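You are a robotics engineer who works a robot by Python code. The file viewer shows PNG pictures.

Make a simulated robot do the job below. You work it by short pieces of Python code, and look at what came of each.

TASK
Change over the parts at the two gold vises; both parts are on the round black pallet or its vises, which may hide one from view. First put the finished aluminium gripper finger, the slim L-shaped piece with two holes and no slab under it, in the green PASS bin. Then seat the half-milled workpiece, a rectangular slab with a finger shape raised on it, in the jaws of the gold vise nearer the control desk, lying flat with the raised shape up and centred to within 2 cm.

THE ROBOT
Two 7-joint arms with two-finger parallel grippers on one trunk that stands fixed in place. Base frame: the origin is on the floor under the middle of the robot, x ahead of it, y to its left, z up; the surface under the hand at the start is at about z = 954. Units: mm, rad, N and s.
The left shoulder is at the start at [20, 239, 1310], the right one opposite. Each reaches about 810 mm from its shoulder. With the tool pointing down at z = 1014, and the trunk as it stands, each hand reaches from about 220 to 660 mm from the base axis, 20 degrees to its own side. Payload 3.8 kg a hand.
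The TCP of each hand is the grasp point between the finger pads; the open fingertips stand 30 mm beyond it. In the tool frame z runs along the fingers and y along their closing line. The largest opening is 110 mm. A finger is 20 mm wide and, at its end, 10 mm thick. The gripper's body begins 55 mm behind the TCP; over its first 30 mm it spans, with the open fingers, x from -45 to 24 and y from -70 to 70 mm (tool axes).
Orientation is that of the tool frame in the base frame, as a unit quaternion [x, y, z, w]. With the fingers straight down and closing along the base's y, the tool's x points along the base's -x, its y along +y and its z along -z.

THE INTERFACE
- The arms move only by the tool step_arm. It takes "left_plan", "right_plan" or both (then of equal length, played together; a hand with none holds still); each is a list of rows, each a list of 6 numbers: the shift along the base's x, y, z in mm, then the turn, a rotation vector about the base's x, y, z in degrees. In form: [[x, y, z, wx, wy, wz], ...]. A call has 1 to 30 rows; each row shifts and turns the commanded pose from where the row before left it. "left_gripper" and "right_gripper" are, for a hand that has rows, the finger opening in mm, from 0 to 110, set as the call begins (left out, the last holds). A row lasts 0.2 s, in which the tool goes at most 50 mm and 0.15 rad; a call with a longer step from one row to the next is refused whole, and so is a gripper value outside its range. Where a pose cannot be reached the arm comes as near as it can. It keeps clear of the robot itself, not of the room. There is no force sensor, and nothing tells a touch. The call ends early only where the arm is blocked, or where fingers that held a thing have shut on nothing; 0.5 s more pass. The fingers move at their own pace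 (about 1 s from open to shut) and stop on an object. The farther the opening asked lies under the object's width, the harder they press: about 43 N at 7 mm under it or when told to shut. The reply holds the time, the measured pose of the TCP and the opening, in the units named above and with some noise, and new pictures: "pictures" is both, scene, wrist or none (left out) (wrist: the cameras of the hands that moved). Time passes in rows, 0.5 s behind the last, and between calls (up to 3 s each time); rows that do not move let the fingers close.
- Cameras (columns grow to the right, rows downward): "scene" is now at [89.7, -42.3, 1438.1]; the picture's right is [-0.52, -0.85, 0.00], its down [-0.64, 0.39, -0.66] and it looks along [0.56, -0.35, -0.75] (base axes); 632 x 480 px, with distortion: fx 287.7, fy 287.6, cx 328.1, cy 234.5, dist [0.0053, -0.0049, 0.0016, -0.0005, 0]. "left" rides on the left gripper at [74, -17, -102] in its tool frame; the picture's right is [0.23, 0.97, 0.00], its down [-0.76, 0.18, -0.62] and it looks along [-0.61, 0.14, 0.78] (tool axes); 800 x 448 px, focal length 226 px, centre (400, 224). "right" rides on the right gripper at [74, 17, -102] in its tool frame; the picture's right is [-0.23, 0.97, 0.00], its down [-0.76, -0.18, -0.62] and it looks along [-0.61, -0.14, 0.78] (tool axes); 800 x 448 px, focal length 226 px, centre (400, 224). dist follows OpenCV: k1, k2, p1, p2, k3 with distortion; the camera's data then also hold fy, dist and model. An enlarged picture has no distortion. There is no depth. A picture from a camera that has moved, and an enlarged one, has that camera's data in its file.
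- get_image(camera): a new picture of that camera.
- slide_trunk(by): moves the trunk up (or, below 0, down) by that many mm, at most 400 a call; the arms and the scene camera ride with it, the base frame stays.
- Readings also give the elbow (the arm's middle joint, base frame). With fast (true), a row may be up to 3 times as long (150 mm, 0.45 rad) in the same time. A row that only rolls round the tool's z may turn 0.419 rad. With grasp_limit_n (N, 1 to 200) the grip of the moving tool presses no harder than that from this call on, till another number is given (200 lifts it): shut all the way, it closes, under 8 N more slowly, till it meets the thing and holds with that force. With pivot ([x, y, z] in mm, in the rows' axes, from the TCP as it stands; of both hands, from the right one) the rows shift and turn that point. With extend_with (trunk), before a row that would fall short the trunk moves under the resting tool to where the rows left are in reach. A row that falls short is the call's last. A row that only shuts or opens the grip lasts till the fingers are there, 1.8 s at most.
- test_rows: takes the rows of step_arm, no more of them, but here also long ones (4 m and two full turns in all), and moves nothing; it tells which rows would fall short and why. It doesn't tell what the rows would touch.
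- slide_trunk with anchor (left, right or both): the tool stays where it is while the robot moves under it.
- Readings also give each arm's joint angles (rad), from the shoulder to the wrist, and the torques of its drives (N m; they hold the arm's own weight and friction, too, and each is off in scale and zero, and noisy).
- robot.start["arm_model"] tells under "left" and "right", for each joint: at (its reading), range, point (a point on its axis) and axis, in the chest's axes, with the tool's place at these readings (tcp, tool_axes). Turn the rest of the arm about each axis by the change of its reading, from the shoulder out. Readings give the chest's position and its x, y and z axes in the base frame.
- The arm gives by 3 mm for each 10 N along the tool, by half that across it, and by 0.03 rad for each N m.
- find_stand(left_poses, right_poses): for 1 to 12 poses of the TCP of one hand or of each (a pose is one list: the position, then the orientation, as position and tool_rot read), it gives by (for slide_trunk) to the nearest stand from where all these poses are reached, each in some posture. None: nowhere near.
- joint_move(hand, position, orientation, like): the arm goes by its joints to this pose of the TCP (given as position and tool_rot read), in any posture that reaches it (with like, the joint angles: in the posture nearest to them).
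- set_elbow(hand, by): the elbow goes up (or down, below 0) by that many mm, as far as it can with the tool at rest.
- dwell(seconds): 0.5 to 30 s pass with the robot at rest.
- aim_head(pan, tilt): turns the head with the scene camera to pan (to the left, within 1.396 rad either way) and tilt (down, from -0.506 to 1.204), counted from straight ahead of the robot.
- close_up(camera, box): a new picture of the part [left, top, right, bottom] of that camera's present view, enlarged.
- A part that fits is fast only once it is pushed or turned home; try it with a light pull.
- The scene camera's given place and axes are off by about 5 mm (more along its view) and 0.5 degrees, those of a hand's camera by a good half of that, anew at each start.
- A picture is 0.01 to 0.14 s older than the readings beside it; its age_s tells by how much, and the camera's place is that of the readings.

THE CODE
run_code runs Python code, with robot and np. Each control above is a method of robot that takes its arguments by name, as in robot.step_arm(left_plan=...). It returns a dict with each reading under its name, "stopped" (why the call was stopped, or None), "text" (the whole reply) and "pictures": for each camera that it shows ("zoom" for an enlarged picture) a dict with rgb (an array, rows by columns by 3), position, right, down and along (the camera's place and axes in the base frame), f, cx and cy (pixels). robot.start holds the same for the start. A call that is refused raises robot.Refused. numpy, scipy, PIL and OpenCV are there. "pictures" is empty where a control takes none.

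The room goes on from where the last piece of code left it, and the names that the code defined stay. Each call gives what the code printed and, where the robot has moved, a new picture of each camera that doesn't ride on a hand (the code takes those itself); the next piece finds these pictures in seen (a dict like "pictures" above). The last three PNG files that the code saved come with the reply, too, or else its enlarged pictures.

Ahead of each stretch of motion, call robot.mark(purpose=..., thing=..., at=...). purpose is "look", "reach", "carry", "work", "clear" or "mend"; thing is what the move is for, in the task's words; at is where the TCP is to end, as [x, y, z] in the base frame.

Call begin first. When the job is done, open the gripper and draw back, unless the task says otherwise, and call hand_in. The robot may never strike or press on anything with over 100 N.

Request:
begin()

```text
The code runs in /workdir/runs/start0.
t: 0.0
left_position: [419.4, -45.4, 1280.9]
left_tool_rot: [0.0, 1.0, -0.001, 0.0]
left_gripper_width: 110.1
left_joint angles: [1.799, 0.061, -1.358, 1.382, -1.382, 1.833, -1.772]
left_joint torques: [15.41, 1.58, 6.34, -1.43, -0.07, 0.03, -0.08]
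left_elbow: [337.8, 230.3, 1391.0]
right_position: [411.1, -414.0, 1215.6]
right_tool_rot: [0.001, 1.0, -0.001, 0.0]
right_gripper_width: 110.0
right_joint angles: [-0.473, 2.166, 0.374, 1.768, -1.079, 1.318, -2.756]
right_joint torques: [8.72, 5.82, 8.64, -3.82, 0.0, -0.04, -0.06]
right_elbow: [130.1, -498.0, 1464.2]
trunk travel left (down, up): [-406.0, 164.0]
chest position: [0.4, -0.3, 1309.6]
chest axes: [[1.0, 0.0, 0.0], [0.0, 1.0, 0.0], [0.0, 0.0, 1.0]]
head pan, tilt: [-0.552, 0.846]
at 0 s; pictures: scene
```

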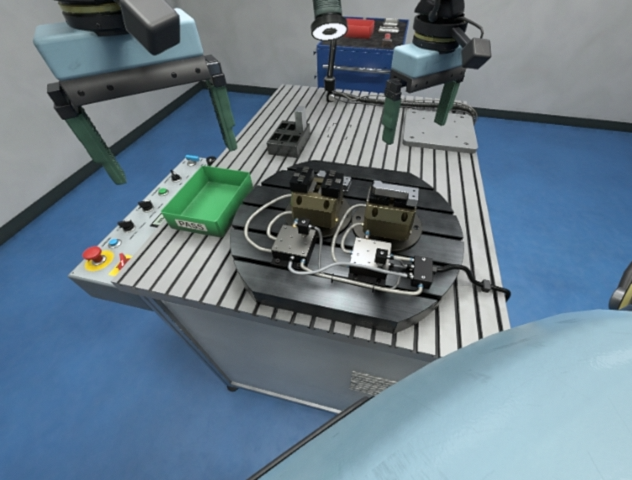

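```python
from PIL import Image
import json
print(robot.start.keys())
def save(p,name,scale=1):
    im=Image.fromarray(p['rgb'])
    if scale!=1: im=im.resize((int(im.width*scale),int(im.height*scale)),Image.LANCZOS)
    im.save(name)
def info(p): print({k:(v if k!='rgb' else v.shape) for k,v in p.items()})
z=robot.close_up(camera='scene',box=[270,150,440,280])['pictures']['zoom']; info(z); save(z,'z1.png')
z1=z
L0=robot.get_image(camera='left')['pictures']['left']; info(L0); save(L0,'l.png')
R0=robot.get_image(camera='right')['pictures']['right']; info(R0); save(R0,'r.png')
S0=robot.start['pictures']['scene']; info(S0)
print(robot.start['arm_model'])
```

```text
dict_keys(['stopped', 'text', 't', 'left_position', 'left_tool_rot', 'left_gripper_width', 'left_joint angles', 'left_joint torques', 'left_elbow', 'right_position', 'right_tool_rot', 'right_gripper_width', 'right_joint angles', 'right_joint torques', 'right_elbow', 'trunk travel left (down, up)', 'chest position', 'chest axes', 'head pan, tilt', 'pictures', 'arm_model'])
{'position': array([  89.7,  -42.3, 1438.1]), 'right': array([-0.5241, -0.8516,  0.    ]), 'down': array([-0.638 ,  0.3927, -0.6623]), 'along': array([ 0.5641, -0.3472, -0.7492]), 'f': 1058.6, 'cx': 216.9, 'cy': 311.4, 'age_s': 0.035, 'rgb': (479, 632, 3)}
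{'position': array([ 345.8,  -61.5, 1384.9]), 'right': array([-2.273e-01,  9.738e-01,  7.000e-04]), 'down': array([0.7623, 0.1775, 0.6224]), 'along': array([ 0.606 ,  0.142 , -0.7827]), 'f': 226.4, 'cx': 400.0, 'cy': 224.0, 'age_s': 0.041, 'rgb': (448, 800, 3)}
{'position': array([ 337.7, -397.9, 1315.5]), 'right': array([ 0.2277,  0.9737, -0.0017]), 'down': array([ 0.7618, -0.177 ,  0.6231]), 'along': array([ 0.6065, -0.1431, -0.7821]), 'f': 226.4, 'cx': 400.0, 'cy': 224.0, 'age_s': 0.044, 'rgb': (448, 800, 3)}
{'position': array([  89.7,  -42.3, 1438.1]), 'right': array([-0.5241, -0.8516,  0.    ]), 'down': array([-0.638 ,  0.3927, -0.6623]), 'along': array([ 0.5641, -0.3472, -0.7492]), 'f': 287.7, 'cx': 328.1, 'cy': 234.5, 'fy': 287.6, 'dist': array([ 0.0053, -0.0049,  0.0016, -0.0005,  0.    ]), 'model': 'radial', 'age_s': 0.035, 'rgb': (480, 632, 3)}
{'left': {'at': [1.79909, 0.06144, -1.35717, 1.38178, -1.38282, 1.83242, -1.77168], 'range': [[-1.15192, 2.96706], [-0.40143, 2.56563], [-2.56563, 2.56563], [0.03491, 2.51327], [-2.86234, 2.86234], [-2.00713, 2.00713], [-3.00197, 3.00197]], 'point': [[20.0, 169.8, 0.0], [20.0, 238.8, 0.0], [114.0, 244.8, 21.9], [333.7, 229.8, 79.4], [380.3, 146.8, 109.3], [419.3, -44.7, 161.7], [419.3, -44.7, 106.7]], 'axis': [[0.0, -1.0, 0.0], [-0.2264, 0.0, 0.974], [-0.9722, -0.0614, -0.2259], [0.2339, -0.2117, -0.9489], [-0.1929, 0.9465, -0.2587], [0.9799, 0.1997, 0.0], [0.0, 0.0, 1.0]], 'slides': [False, False, False, False, False, False, False], 'tcp': [419.4, -44.7, -28.3], 'tool_axes': [[-1.0, -0.0001, 0.0], [-0.0001, 1.0, 0.0], [0.0, 0.0, -1.0]]}, 'right': {'at': [-0.47333, 2.1656, 0.37333, 1.76767, -1.07826, 1.31737, -2.75657], 'range': [[-1.15192, 2.96706], [-0.40143, 2.56563], [-2.56563, 2.56563], [0.03491, 2.51327], [-2.86234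, 2.86234], [-2.00713, 2.00713], [-3.00197, 3.00197]], 'point': [[20.0, -169.8, 0.0], [20.0, -238.8, 0.0], [44.7, -318.9, 48.2], [130.9, -499.8, 156.2], [229.4, -488.1, 145.9], [411.1, -414.8, 95.3], [411.2, -414.8, 40.3]], 'axis': [[0.0, -1.0, 0.0], [-0.89, 0.0, 0.4559], [0.2555, -0.8283, 0.4987], [0.027, 0.5217, 0.8527], [0.8978, 0.3625, -0.2502], [-0.3746, 0.9272, -0.0009], [0.0008, -0.0007, -1.0]], 'slides': [False, False, False, False, False, False, False], 'tcp': [411.3, -414.9, -94.7], 'tool_axes': [[-1.0, 0.001, -0.0008], [0.001, 1.0, -0.0007], [0.0008, -0.0007, -1.0]]}}
at 0 s; pictures: z1.png, l.png, r.png
```

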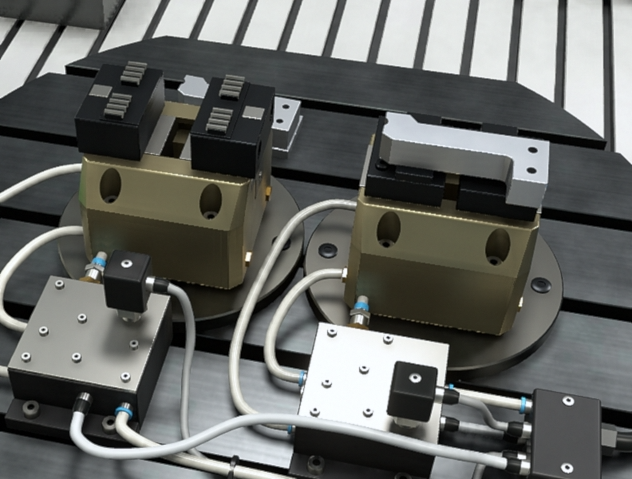

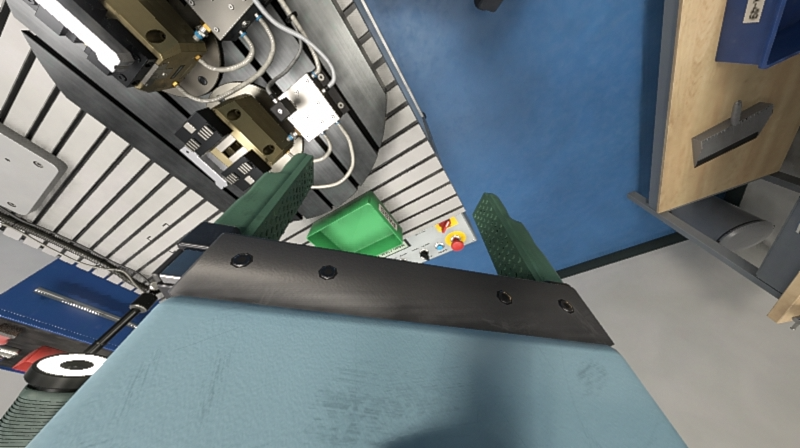

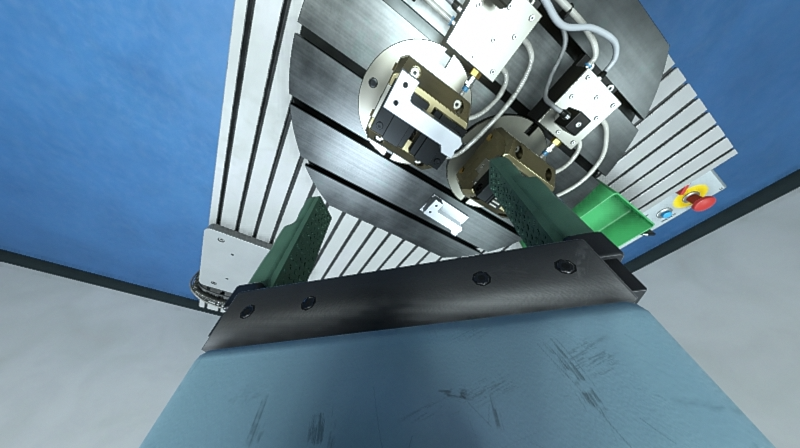

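```python
def cu(cam,box,name):
    z=robot.close_up(camera=cam,box=box)['pictures']['zoom']; info(z); save(z,name); return z
zr1=cu('right',[340,40,500,180],'a.png')
zr2=cu('right',[400,170,510,250],'b.png')
zl1=cu('left',[160,70,330,210],'c.png')
```

```text
{'position': array([ 337.7, -397.9, 1315.5]), 'right': array([ 0.2277,  0.9737, -0.0017]), 'down': array([ 0.7618, -0.177 ,  0.6231]), 'along': array([ 0.6065, -0.1431, -0.7821]), 'f': 724.4, 'cx': 336.0, 'cy': 588.8, 'age_s': 0.044, 'rgb': (448, 800, 3)}
{'position': array([ 337.7, -397.9, 1315.5]), 'right': array([ 0.2277,  0.9737, -0.0017]), 'down': array([ 0.7618, -0.177 ,  0.6231]), 'along': array([ 0.6065, -0.1431, -0.7821]), 'f': 1267.8, 'cx': 92.0, 'cy': 302.4, 'age_s': 0.044, 'rgb': (448, 800, 3)}
{'position': array([ 345.8,  -61.5, 1384.9]), 'right': array([-2.273e-01,  9.738e-01,  7.000e-04]), 'down': array([0.7623, 0.1775, 0.6224]), 'along': array([ 0.606 ,  0.142 , -0.7827]), 'f': 724.4, 'cx': 896.0, 'cy': 492.8, 'age_s': 0.041, 'rgb': (448, 800, 3)}
at 0 s; pictures: a.png, b.png, c.png
```

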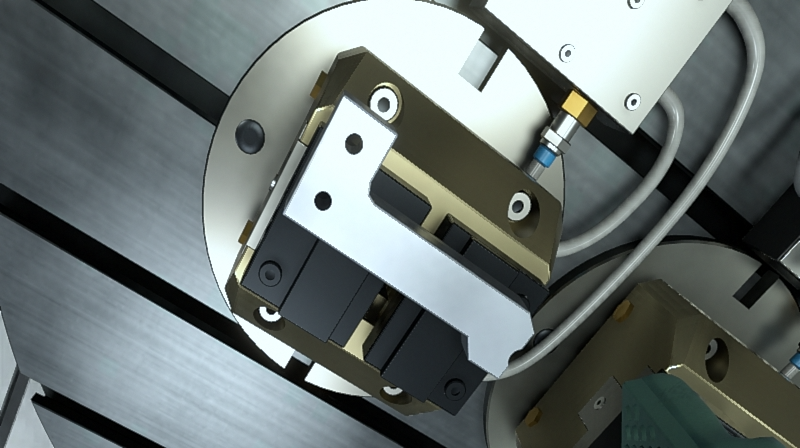

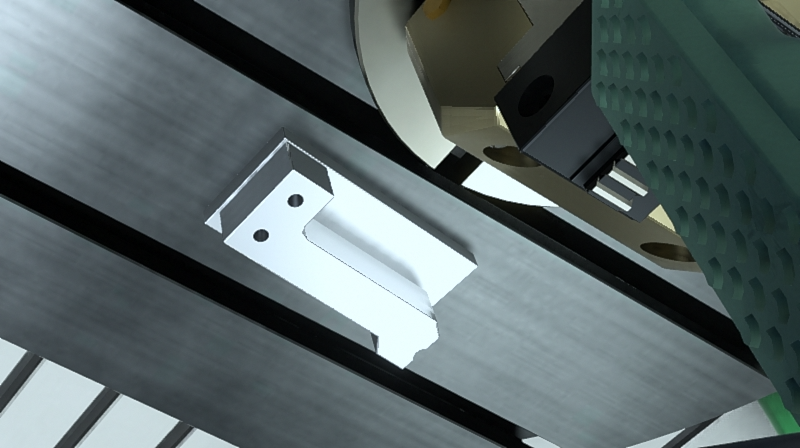

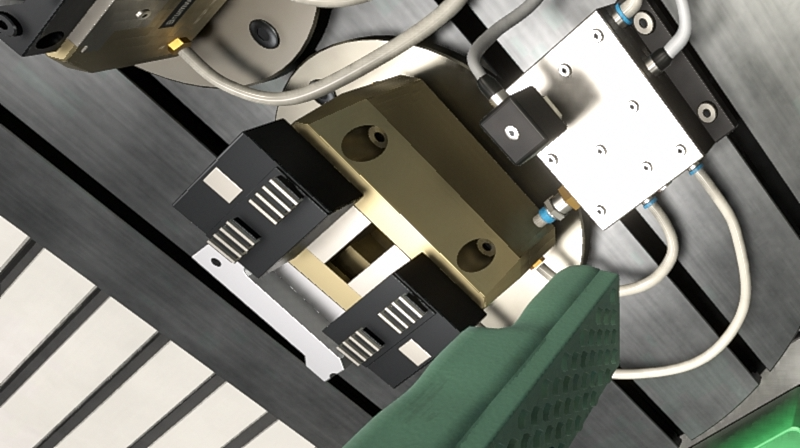

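```python
zs1=cu('scene',[355,165,435,225],'a.png')
zs2=cu('scene',[280,155,360,215],'b.png')
zs3=cu('scene',[140,140,290,260],'c.png')
```

```text
{'position': array([  89.7,  -42.3, 1438.1]), 'right': array([-0.5241, -0.8516,  0.    ]), 'down': array([-0.638 ,  0.3927, -0.6623]), 'along': array([ 0.5641, -0.3472, -0.7492]), 'f': 2271.2, 'cx': -212.3, 'cy': 551.6, 'age_s': 0.035, 'rgb': (479, 632, 3)}
{'position': array([  89.7,  -42.3, 1438.1]), 'right': array([-0.5241, -0.8516,  0.    ]), 'down': array([-0.638 ,  0.3927, -0.6623]), 'along': array([ 0.5641, -0.3472, -0.7492]), 'f': 2271.2, 'cx': 379.9, 'cy': 630.5, 'age_s': 0.035, 'rgb': (479, 632, 3)}
{'position': array([  89.7,  -42.3, 1438.1]), 'right': array([-0.5241, -0.8516,  0.    ]), 'down': array([-0.638 ,  0.3927, -0.6623]), 'along': array([ 0.5641, -0.3472, -0.7492]), 'f': 1146.7, 'cx': 766.0, 'cy': 377.3, 'age_s': 0.035, 'rgb': (479, 632, 3)}
at 0 s; pictures: a.png, b.png, c.png
```

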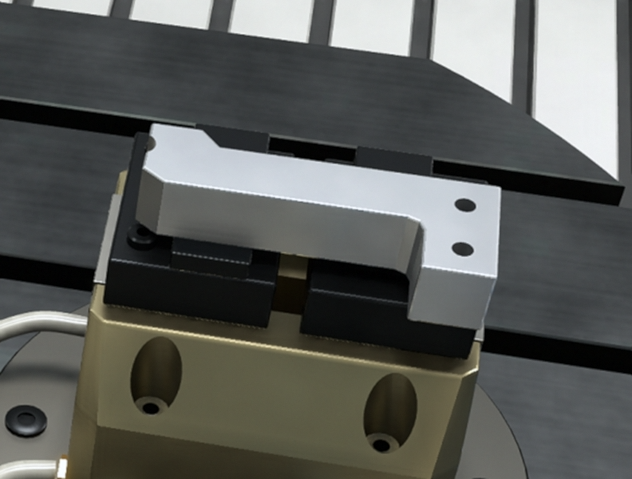

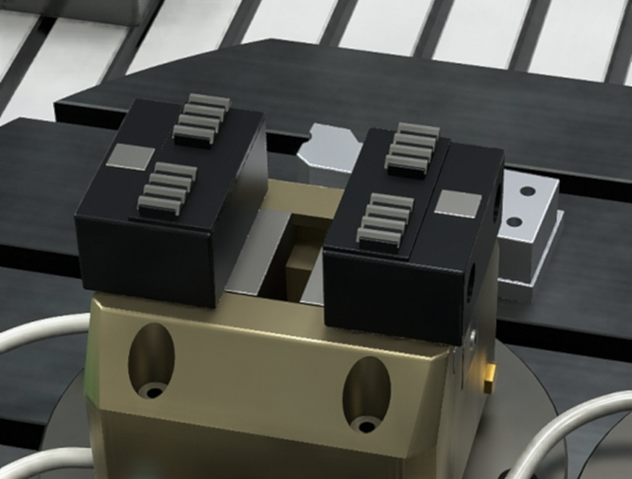

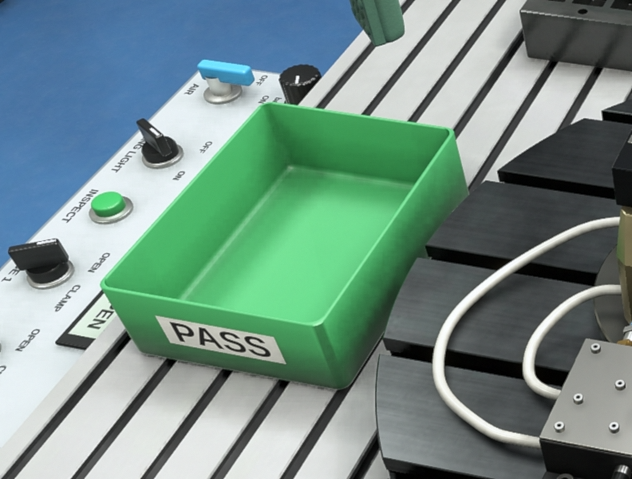

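```python
zs4=cu('scene',[70,185,190,285],'a.png')
import cv2
def ray(p,u,v):
    if 'dist' in p:
        K=np.array([[p['f'],0,p['cx']],[0,p['fy'],p['cy']],[0,0,1]])
        x,y=cv2.undistortPoints(np.array([[[u,v]]],float),K,np.array(p['dist']))[0,0]
    else:
        x=(u-p['cx'])/p['f']; y=(v-p['cy'])/p['f']
    d=np.array(p['along'])+x*np.array(p['right'])+y*np.array(p['down'])
    return np.array(p['position'],float),d/np.linalg.norm(d)
def tri(*obs):
    A=np.zeros((3,3));b=np.zeros(3);R=[]
    for p,u,v in obs:
        o,d=ray(p,u,v);M=np.eye(3)-np.outer(d,d);A+=M;b+=M@o;R.append((o,M))
    X=np.linalg.solve(A,b)
    return X.round(1),[round(float(np.linalg.norm(M@(X-o))),1) for o,M in R]
def onz(p,u,v,z):
    o,d=ray(p,u,v);return (o+d*(z-o[2])/d[2]).round(1)
def proj(p,X):
    d=np.array(X,float)-p['position'];z=d@p['along']
    return np.array([p['cx']+p['f']*(d@p['right'])/z,p['cy']+p['f']*(d@p['down'])/z])
print('finger hole A',tri((zs1,465,205),(zr1,322.5,200.5)))
print('finger hole B',tri((zs1,462.5,249),(zr1,353.5,144)))
print('corner far',tri((zs1,501,187),(zr1,283,214)))
print('corner near',tri((zs1,497,277),(zr1,344,95)))
print('corner near in',tri((zs1,422,266),(zr1,397,133)))
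print('tip far',tri((zs1,152,124),(zr1,498,378)))
print('slab hole A',tri((zs2,527.5,191),(zr2,261,235.5),(zl1,216,262)))
print('slab hole A',tri((zs2,527.5,191),(zr2,261,235.5)))
print('slab hole B',tri((zs2,514,222),(zr2,295.5,200.5)))
print('slab tip',tri((zs2,313,124),(zr2,403,368),(zl1,325,381)))
print('pad L',tri((zs2,130.5,156.5),(zl1,415,352)))
print('pad R',tri((zs2,458,203),(zl1,222,185)))
```

```text
{'position': array([  89.7,  -42.3, 1438.1]), 'right': array([-0.5241, -0.8516,  0.    ]), 'down': array([-0.638 ,  0.3927, -0.6623]), 'along': array([ 0.5641, -0.3472, -0.7492]), 'f': 1375.6, 'cx': 1261.2, 'cy': 238.1, 'age_s': 0.035, 'rgb': (479, 632, 3)}
finger hole A (array([ 377.4, -413.9, 1072.6]), [3.0, 3.0])
finger hole B (array([ 365.2, -401.8, 1072.7]), [3.0, 3.0])
corner far (array([ 378.1, -426.6, 1072.3]), [3.1, 3.1])
corner near (array([ 353.3, -401.9, 1072.4]), [3.0, 3.0])
corner near in (array([ 365.5, -389. , 1072.9]), [2.9, 2.9])
tip far (array([ 443.8, -367.7, 1073.6]), [3.2, 3.2])
slab hole A (array([ 582.1, -401. ,  977.5]), [5.4, 2.9, 3.7])
slab hole A (array([ 583.7, -400.7,  973.4]), [3.7, 3.7])
slab hole B (array([ 572.6, -387.9,  973.3]), [3.7, 3.7])
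slab tip (array([ 651.6, -360.3,  976.9]), [5.5, 2.4, 4.0])
pad L (array([ 569.3, -257.5, 1051.3]), [2.4, 2.4])
pad R (array([ 499.6, -321.4, 1056. ]), [2.9, 2.9])
at 0 s; pictures: a.png
```

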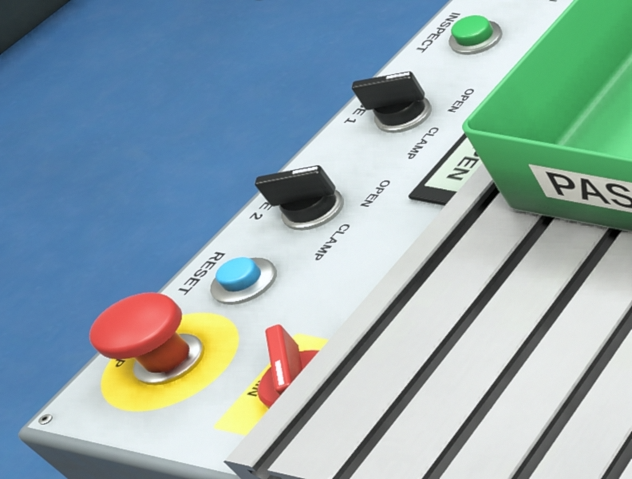

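```python
zl2=cu('left',[158,106,301,196],'a.png'); save(zl2,'a.png',2)
zl3=cu('left',[20,0,200,100],'b.png'); save(zl3,'b.png',1.5)
save(zs2,'c.png',2)
```

```text
{'position': array([ 345.8,  -61.5, 1384.9]), 'right': array([-2.273e-01,  9.738e-01,  7.000e-04]), 'down': array([0.7623, 0.1775, 0.6224]), 'along': array([ 0.606 ,  0.142 , -0.7827]), 'f': 1126.9, 'cx': 1248.7, 'cy': 587.4, 'age_s': 0.041, 'rgb': (448, 800, 3)}
{'position': array([ 345.8,  -61.5, 1384.9]), 'right': array([-2.273e-01,  9.738e-01,  7.000e-04]), 'down': array([0.7623, 0.1775, 0.6224]), 'along': array([ 0.606 ,  0.142 , -0.7827]), 'f': 1006.2, 'cx': 1688.9, 'cy': 995.6, 'age_s': 0.041, 'rgb': (448, 800, 3)}
at 0 s; pictures: a.png, b.png, c.png
```

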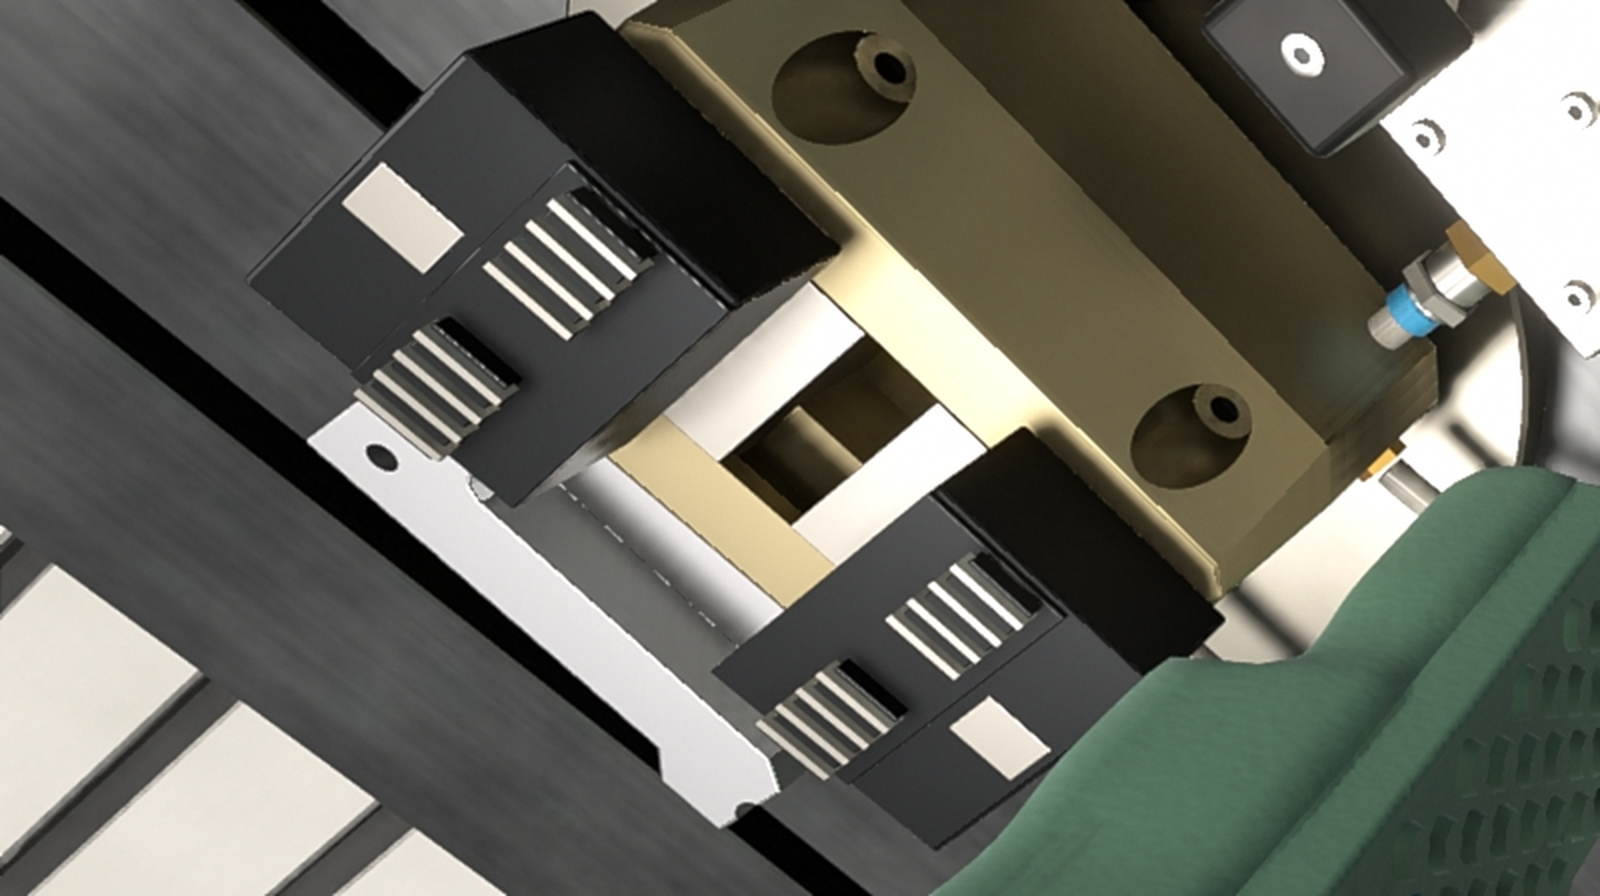

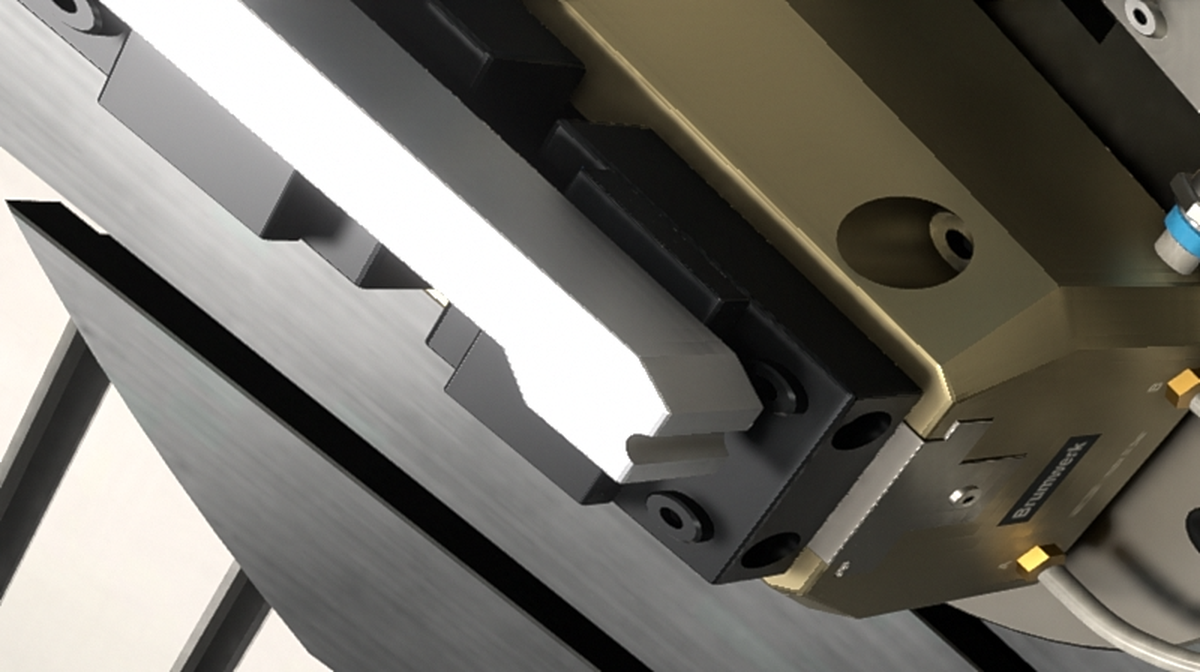

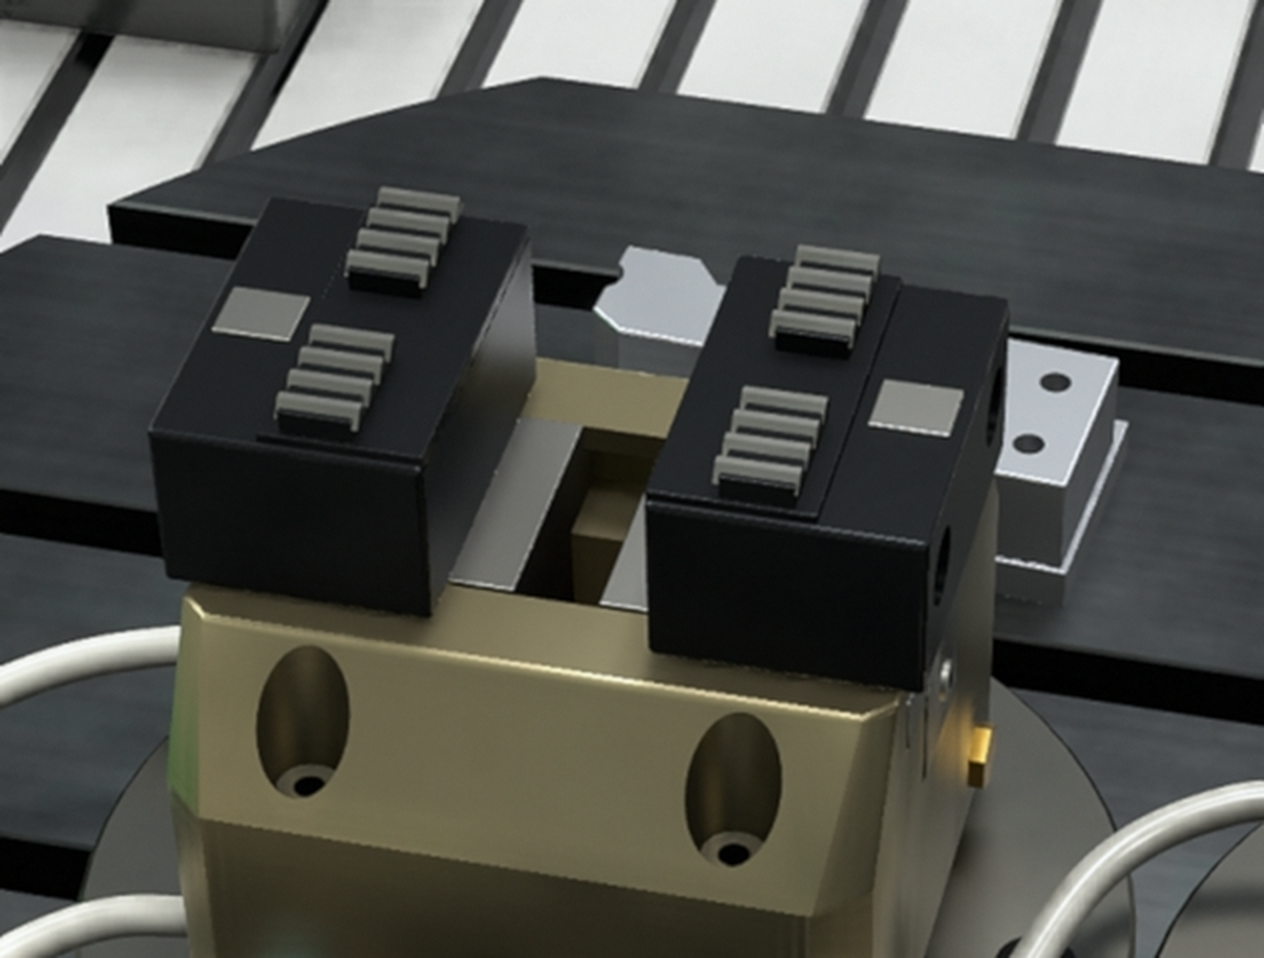

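```python
from scipy.optimize import least_squares
from scipy.spatial.transform import Rotation as Ro
def h(p,u,v,s=2): return (p,(u+0.5)/s-0.5,(v+0.5)/s-0.5)
for p in (zs1,zs2,zs3,zs4,z1,S0): p['cam']='s'
for p in (zr1,zr2,R0): p['cam']='r'
for p in (zl1,zl2,zl3,L0): p['cam']='l'
P={
'fA':[(zs1,465,205),(zr1,322.5,200.5)],
'fB':[(zs1,462.5,249),(zr1,353.5,144)],
'fc_far':[(zs1,501,187),(zr1,283,214)],
'fc_near':[(zs1,497,277),(zr1,344,95)],
'fc_nearin':[(zs1,422,266),(zr1,397,133)],
'ftip':[(zs1,152,124),(zr1,498,378),h(zl3,619,483,1.5)],
'ftip2':[(zs1,203,130),(zr1,468,358),h(zl3,524,402,1.5)],
'ftip3':[(zs1,219,147),(zr1,467,335),h(zl3,505,348,1.5)],
'ftip4':[(zs1,163,182),(zr1,530,312),h(zl3,638,357,1.5)],
'sA':[h(zs2,1055,382),(zr2,261,235.5),h(zl2,382,457)],
'sB':[h(zs2,1028,443),(zr2,295.5,200.5)],
'sc_far':[h(zs2,1118,358),(zr2,223.5,241),h(zl2,307,440)],
'sc_near':[h(zs2,1064,485),(zr2,294,169)],
'stip':[h(zs2,628,247),(zr2,403,368),h(zl2,722,827)],
'stip2':[h(zs2,700,258),(zr2,377,352),h(zl2,662,778)],
'stip4':[h(zs2,620,332),(zr2,436,321),h(zl2,768,757)],
'slab_far':[h(zs2,1128,422),(zr2,205,222)],
'slab_near':[h(zs2,1063,573),(zr2,285,138)],
'padL':[h(zs2,261,313),h(zl2,1000,738)],
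'padR':[h(zs2,916,407),h(zl2,403,218)],
'jR_out_near':[h(zs2,927,543),h(zl2,466,52)],
'jR_out_far':[h(zs2,1006,298),h(zl2,246,281)],
'jR_in_near':[h(zs2,648,495),h(zl2,730,306)],
'jR_in_far':[h(zs2,740,256),h(zl2,513,507)],
'jL_in_near':[h(zs2,420,460),h(zl2,933,493)],
'jL_in_far':[h(zs2,528,226),h(zl2,713,669)],
'jL_out_far':[h(zs2,271,198),h(zl2,936,849)],
'jR_in_near_bot':[h(zs2,651,650),h(zl2,840,250)],
'jL_in_near_bot':[h(zs2,431,614),h(zl2,1027,427)],
'iRn1_in':[h(zs2,716,459),h(zl2,632,277)],
'iRn1_out':[h(zs2,801,470),h(zl2,551,201)],
'iRn4_in':[h(zs2,743,390),h(zl2,568,337)],
'iRn4_out':[h(zs2,827,398),h(zl2,486,264)],
'iRf1_in':[h(zs2,773,313),h(zl2,497,404)],
'iRf4_in':[h(zs2,799,247),h(zl2,438,458)],
'iRf4_out':[h(zs2,879,257),h(zl2,357,392)],
'iLn1_in':[h(zs2,361,405),h(zl2,952,566)],
'iLn4_in':[h(zs2,393,335),h(zl2,888,618)],
'iLn4_out':[h(zs2,312,326),h(zl2,956,678)],
'iLf1_in':[h(zs2,428,262),h(zl2,819,674)],
'iLf4_in':[h(zs2,460,199),h(zl2,758,722)],
'iLf4_out':[h(zs2,381,189),h(zl2,826,778)],
'boltR':[h(zs2,733,853),h(zl2,890,68)],
'boltL':[h(zs2,308,785),h(zl2,1223,409)],
'v2boltL':[(zs1,151,408),(zr1,519,206),h(zl3,958,243,1.5)],
'v2boltR':[(zs1,381,445),(zr1,384,103)],
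}
def adj(p,x):
    q=dict(p); R=Ro.from_rotvec(x[3:]).as_matrix()
    q['position']=np.array(p['position'])+x[:3]
    for k in('right','down','along'): q[k]=R@np.array(p[k])
    return q
def bundle(P,sig,verbose=True,extra=None):
    cams=list(sig); names=list(P)
    X0=np.array([tri(*P[n])[0] for n in names])
    def res(x):
        C={c:x[6*i:6*i+6] for i,c in enumerate(cams)}; X=x[6*len(cams):].reshape(-1,3); r=[]
        cache={}
        for n,Xi in zip(names,X):
            for p,u,v in P[n]:
                if id(p) not in cache: cache[id(p)]=adj(p,C[p['cam']])
                r+=list((proj(cache[id(p)],Xi)-[u,v])/1.0)
        for c in cams: r+=list(C[c][:3]/sig[c][0])+list(C[c][3:]/np.radians(sig[c][1]))
        if extra: r+=extra(dict(zip(names,X)))
        return np.array(r)
    s=least_squares(res,np.r_[np.zeros(6*len(cams)),X0.ravel()],loss='soft_l1',x_scale='jac')
    C={c:s.x[6*i:6*i+6] for i,c in enumerate(cams)}; X=dict(zip(names,s.x[6*len(cams):].reshape(-1,3)))
    for c in cams: print(c,C[c][:3].round(1),np.degrees(C[c][3:]).round(2))
    return C,X
def extra(X):
    r=[]
    for g in (['fA','fB','fc_far','fc_near','fc_nearin','ftip','ftip2','ftip3','ftip4'],['sA','sB','sc_far','sc_near','stip','stip2','stip4'],['padL','padR'],[k for k in X if k[0]=='i'],['boltR','boltL','v2boltL','v2boltR']):
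        z=np.array([X[k][2] for k in g]); r+=list((z-z.mean())/0.3)
    return r
C,X=bundle(P,{'s':(4,0.4),'l':(2.2,0.25),'r':(2.2,0.25)},extra=extra)
c0=(X['padL']+X['padR'])/2; a=X['padL']-X['padR']; a[2]=0; a/=np.linalg.norm(a); b=np.array([-a[1],a[0],0])
print(c0,np.degrees(np.arctan2(a[1],a[0])))
for n in P:
    e=[np.linalg.norm(proj(adj(p,C[p['cam']]),X[n])-[u,v]).round(1) for p,u,v in P[n]]
    print(f"{n:15s}",X[n].round(1),'loc',np.round([(X[n]-c0)@a,(X[n]-c0)@b],1),np.array(e))
```

```text
s [2.1 1.3 0.8] [-0.08 -0.38 -0.01]
l [ 0.8  0.2 -2.1] [0.21 0.02 0.11]
r [-1.6 -0.6  1.5] [ 0.01 -0.01  0.03]
[ 528.1626316  -281.01674205 1065.28138772] 45.078877263456505
fA              [ 377.7 -412.7 1077.5] loc [-199.5   13.6] [0.1 0.1]
fB              [ 365.7 -400.7 1077.5] loc [-199.5   30.5] [0.1 0.2]
fc_far          [ 378.4 -425.2 1077.5] loc [-207.8    4.3] [0.6 0.7]
fc_near         [ 353.8 -400.8 1077.4] loc [-207.9   38.9] [0.3 0.2]
fc_nearin       [ 366.  -388.1 1077.5] loc [-190.3   39.2] [0.4 0.4]
ftip            [ 444.3 -367.1 1077.5] loc [-120.2   -1.4] [0.5 0.2 0.4]
ftip2           [ 435.1 -376.3 1077.6] loc [-133.1   -1.4] [0.5 0.4 0.1]
ftip3           [ 427.7 -375.5 1077.4] loc [-137.8    4.4] [0.7 1.4 0.6]
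ftip4           [ 424.1 -355.  1077.6] loc [-125.8   21.4] [0.7 0.7 0.5]
sA              [ 584.1 -400.   977.9] loc [ -44.7 -123.7] [0.3 0.4 0.4]
sB              [ 573.1 -387.2  977.9] loc [ -43.4 -106.8] [0.1 0.1]
sc_far          [ 583.8 -412.3  977.9] loc [ -53.7 -132.1] [0.4 0.1 0.2]
sc_near         [ 561.1 -386.1  977.9] loc [-51.1 -97.5] [0.1 0.1]
stip            [ 653.4 -359.1  977.8] loc [  33.2 -143.8] [0.1 0.2 0.3]
stip2           [ 643.8 -367.6  978. ] loc [  20.3 -143. ] [0.6 0.6 0.3]
stip4           [ 634.1 -346.2  977.8] loc [  28.6 -121. ] [0.8 0.4 0.2]
slab_far        [ 587.2 -417.9  960.4] loc [ -55.3 -138.5] [0. 0.]
slab_near       [ 560.7 -386.7  959.7] loc [-51.9 -97.6] [0.1 0.1]
padL            [ 560.3 -248.8 1065.3] loc [45.5 -0. ] [0.2 0.2]
padR            [ 496.  -313.2 1065.3] loc [-45.5  -0. ] [0.1 0.1]
jR_out_near     [ 472.  -299.2 1064.7] loc [-52.5  26.9] [0.7 0.6]
jR_out_far      [ 510.1 -337.  1064.9] loc [-52.4 -26.8] [0.1 0.1]
jR_in_near      [ 498.4 -273.2 1065.7] loc [-15.5  26.6] [0. 0.]
jR_in_far       [ 536.2 -310.4 1066. ] loc [-15.1 -26.5] [0.3 0.3]
jL_in_near      [ 520.6 -251.5 1065.5] loc [15.5 26.2] [0.5 0.5]
jL_in_far       [ 557.3 -288.8 1066.1] loc [ 15.1 -26.1] [0.4 0.4]
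jL_out_far      [ 584.4 -262.8 1064.3] loc [ 52.6 -27. ] [0.2 0.2]
jR_in_near_bot  [ 498.7 -273.3 1039.3] loc [-15.3  26.3] [0.1 0.1]
jL_in_near_bot  [ 520.5 -251.3 1039.4] loc [15.6 26.4] [0.9 1.2]
iRn1_in         [ 494.8 -281.5 1070.8] loc [-23.9  23.3] [0.6 0.5]
iRn1_out        [ 486.8 -289.4 1070.8] loc [-35.2  23.4] [0.3 0.3]
iRn4_in         [ 505.3 -292.1 1070.8] loc [-24.    8.3] [0.8 0.6]
iRn4_out        [ 497.5 -300.1 1070.8] loc [-35.2   8.2] [0.7 0.5]
iRf1_in         [ 517.6 -304.3 1070.7] loc [-23.9  -8.9] [0.9 0.7]
iRf4_in         [ 528.  -314.8 1070.8] loc [-24.1 -23.7] [0.1 0.1]
iRf4_out        [ 520.3 -322.7 1070.8] loc [-35.1 -23.9] [0.2 0.2]
iLn1_in         [ 528.7 -247.6 1070.8] loc [24.  23.2] [0.1 0.1]
iLn4_in         [ 539.5 -258.3 1070.8] loc [24.1  8. ] [0.4 0.4]
iLn4_out        [ 547.4 -250.3 1070.7] loc [35.4  8.1] [0.4 0.3]
iLf1_in         [ 551.5 -270.2 1070.8] loc [24.1 -8.8] [0.2 0.2]
iLf4_in         [ 562.1 -280.9 1070.8] loc [ 24.  -23.9] [0.3 0.2]
iLf4_out        [ 569.9 -272.9 1070.7] loc [ 35.2 -23.8] [0.3 0.2]
boltR           [ 478.4 -273.6 1018.1] loc [-29.9  40.5] [0.1 0.1]
boltL           [ 520.7 -231.2 1018.1] loc [30.  40.5] [0.5 0.5]
v2boltL         [ 406.2 -345.8 1018.2] loc [-132.    40.6] [0.4 0.6 0.1]
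v2boltR         [ 363.8 -388.3 1018.1] loc [-192.    40.7] [0.5 0.6]
at 0 s; pictures: none, as the robot has not moved
```

```python
def A(p): return adj(p,C[p['cam']])
def loc(x): return np.round([(x-c0)@a,(x-c0)@b,x[2]],1)
def T(*o): return tri(*[(A(p),u,v) for p,u,v in o])
print('slab corner3',loc(onz(A(zr2),478,264,960)))
for uv in [(306,238),(333,196),(436,321),(377,336),(377,352),(403,368),(439,338)]: print(uv,loc(onz(A(zr2),*uv,977.9)),onz(A(zr2),*uv,977.9))
zl4=cu('left',[290,175,430,270],'a.png'); zl4['cam']='l'
zr3=cu('right',[560,170,680,260],'b.png'); zr3['cam']='r'
print('lamp',T((S0,329,29),(L0,66,366)))
zs5=cu('scene',[230,0,500,200],'c.png'); zs5['cam']='s'
```

```text
slab corner3 [  36.7 -102.8  960. ]
(306, 238) [ -31.4 -116.8  977.9] [ 588.7 -385.7  977.9]
(333, 196) [-34.3 -99.  977.9] [ 574.1 -375.2  977.9]
(436, 321) [  28.6 -121.1  977.9] [ 634.1 -346.3  977.9]
(377, 336) [  15.6 -137.1  977.9] [ 636.3 -366.8  977.9]
(377, 352) [  20.3 -142.9  977.9] [ 643.7 -367.5  977.9]
(403, 368) [  33.1 -143.7  977.9] [ 653.3 -359.1  977.9]
(439, 338) [  34.6 -126.4  977.9] [ 642.1 -345.8  977.9]
{'position': array([ 345.8,  -61.5, 1384.9]), 'right': array([-2.273e-01,  9.738e-01,  7.000e-04]), 'down': array([0.7623, 0.1775, 0.6224]), 'along': array([ 0.606 ,  0.142 , -0.7827]), 'f': 1067.6, 'cx': 588.6, 'cy': 231.1, 'age_s': 0.041, 'rgb': (448, 800, 3)}
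{'position': array([ 337.7, -397.9, 1315.5]), 'right': array([ 0.2277,  0.9737, -0.0017]), 'down': array([ 0.7618, -0.177 ,  0.6231]), 'along': array([ 0.6065, -0.1431, -0.7821]), 'f': 1126.9, 'cx': -695.1, 'cy': 268.8, 'age_s': 0.044, 'rgb': (448, 800, 3)}
lamp (array([ 999.5, -602.8, 1200.6]), [0.6, 0.6])
{'position': array([  89.7,  -42.3, 1438.1]), 'right': array([-0.5241, -0.8516,  0.    ]), 'down': array([-0.638 ,  0.3927, -0.6623]), 'along': array([ 0.5641, -0.3472, -0.7492]), 'f': 671.8, 'cx': 229.0, 'cy': 554.9, 'age_s': 0.035, 'rgb': (479, 632, 3)}
at 0 s; pictures: a.png, b.png, c.png
```

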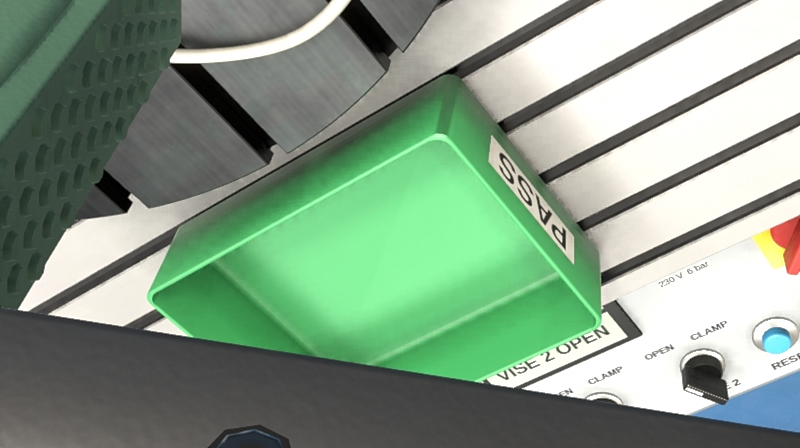

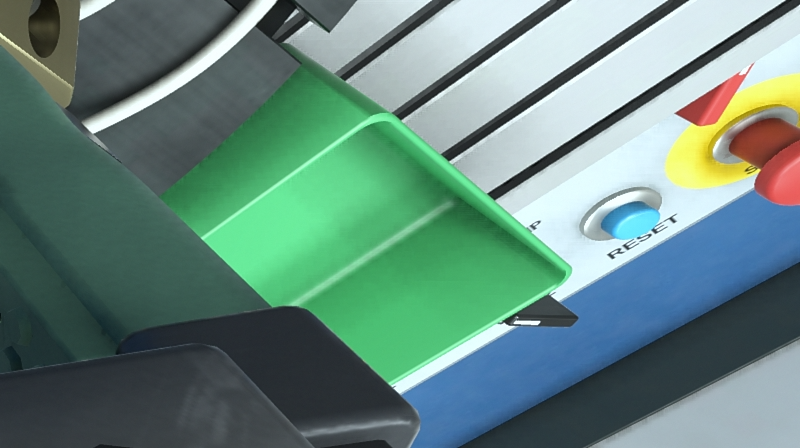

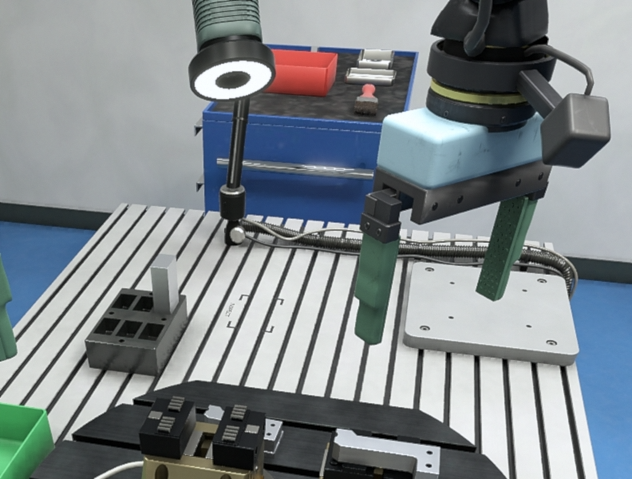

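```python
k1=T((zs3,322,325),(zl4,443,134),(zr3,384,114));print(k1)
k2=T((zs3,101,285),(zl4,602,323),(zr3,572,270));print(k2)
k3=T((zs3,455,128),(zl4,147,296));print(k3)
zr=k1[0][2]
print(onz(A(zs3),268,101,zr))
print('bottom outer',T((zs3,344,390),(zl4,452,73)))
print('inner floor corner',T((zl4,557,276),(zr3,455,203)))
print('inner far floor corner',onz(A(zs3),290,167,920),onz(A(zs3),290,167,905))
# finger underside: vertical edges
for n,(u,v) in {'fc_near':(482,329),'fc_nearin':(409,319),'ftip4':(158,235)}.items():
    zz=np.arange(1030,1078,0.1); e=[np.linalg.norm(proj(A(zs1),[X[n][0],X[n][1],z])-[u,v]) for z in zz]; print(n,zz[np.argmin(e)],min(e))
print('raised block far corner',loc(T((zs1,197,124),h(zl3,584,504,1.5))[0]),loc(T((zs1,268,133),h(zl3,444,390,1.5))[0]),loc(T((zs1,357,146),h(zl3,261,236,1.5))[0]),loc(T((zs1,432,156),h(zl3,99,101,1.5))[0]))
print('raised block near',loc(T((zs1,172,252),h(zl3,720,301,1.5))[0]),loc(T((zs1,248,263),h(zl3,581,169,1.5))[0]))
for uv in [(370,196),(450,253),(380,279)]: print(loc(onz(A(zr1),*uv,1077.5)))
print('pallet top', T((zs3,389,311),(zl4,272,150)),T((zs3,378,354),(zl4,388,60)))
```

```text
(array([631.8, -64. , 959.3]), [2.0, 1.5, 0.5])
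(array([733.7,  38.8, 958.8]), [0.9, 1.4, 1.9])
(array([ 770. , -201.8,  959.8]), [1.1, 1.1])
[ 872.5 -101.1  959.3]
bottom outer (array([636.6, -63.5, 896.5]), [0.4, 0.4])
inner floor corner (array([722.5,  13.4, 929.3]), [8.0, 8.0])
inner far floor corner [845.4 -96.8 920. ] [867.2 -98.4 905. ]
fc_near 1060.5999999999722 0.9969090520119471
fc_nearin 1060.4999999999723 0.926751609977561
ftip4 1060.3999999999724 2.683532326962549
raised block far corner [-131.   -27.6 1059.5] [-149.9  -26.8 1060.6] [-173.5  -26.2 1060.9] [-193.   -26.9 1060.4]
raised block near [-130.8   26.8 1060.1] [-149.8   27.5 1060.6]
[-188.2   22.  1077.5]
[-158.5   21.8 1077.5]
[-172.6    4.1 1077.5]
pallet top (array([ 697.6, -131.4,  898.4]), [20.9, 20.9]) (array([611. , -90.9, 939.4]), [3.2, 3.2])
at 0 s; pictures: none, as the robot has not moved
```

```python
for uv in [(118,284),(270,322),(440,360),(508,325)]: print(uv,onz(A(S0),*uv,897))
zs6=cu('scene',[360,0,510,150],'a.png'); zs6['cam']='s'; save(zs6,'a.png',2)
zs7=cu('scene',[10,0,260,190],'b.png'); zs7['cam']='s'; save(zs7,'b.png',2)
R_down=Ro.from_quat([0,1,0,0])
def Rt(xdeg,tilt=0):
    # tool x heads to azimuth xdeg; fingers lean toward that azimuth by tilt
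    return Ro.from_euler('z',xdeg-180,degrees=True)*R_down*Ro.from_euler('y',tilt,degrees=True)
print(Rt(45,25).as_matrix().round(2))
def pose(p,R): return [float(v) for v in p]+[float(v) for v in R.as_quat()]
for th in (20,25,30,35):
    R=Rt(12,th); tip=np.array([716,-68,908]); p=tip-30*R.as_matrix()[:,2]
    print(th,robot.find_stand(right_poses=[pose(p,R)])['text'])
print(robot.find_stand(right_poses=[pose([608,-379,994],Rt(41))])['text'])
```

```text
(118, 284) [624.4 172.9 897. ]
(270, 322) [367.9 -74.2 897. ]
(440, 360) [ 138.9 -307.1  897. ]
(508, 325) [ 116.3 -470.7  897. ]
{'position': array([  89.7,  -42.3, 1438.1]), 'right': array([-0.5241, -0.8516,  0.    ]), 'down': array([-0.638 ,  0.3927, -0.6623]), 'along': array([ 0.5641, -0.3472, -0.7492]), 'f': 910.5, 'cx': -23.6, 'cy': 746.4, 'age_s': 0.035, 'rgb': (479, 632, 3)}
{'position': array([  89.7,  -42.3, 1438.1]), 'right': array([-0.5241, -0.8516,  0.    ]), 'down': array([-0.638 ,  0.3927, -0.6623]), 'along': array([ 0.5641, -0.3472, -0.7492]), 'f': 712.9, 'cx': 797.8, 'cy': 589.0, 'age_s': 0.035, 'rgb': (479, 632, 3)}
[[ 0.64  0.71  0.3 ]
 [ 0.64 -0.71  0.3 ]
 [ 0.42  0.   -0.91]]
20 by: None
25 by: None
30 by: None
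35 by: -200.0
by: None
at 0 s; pictures: scene, a.png, b.png
```

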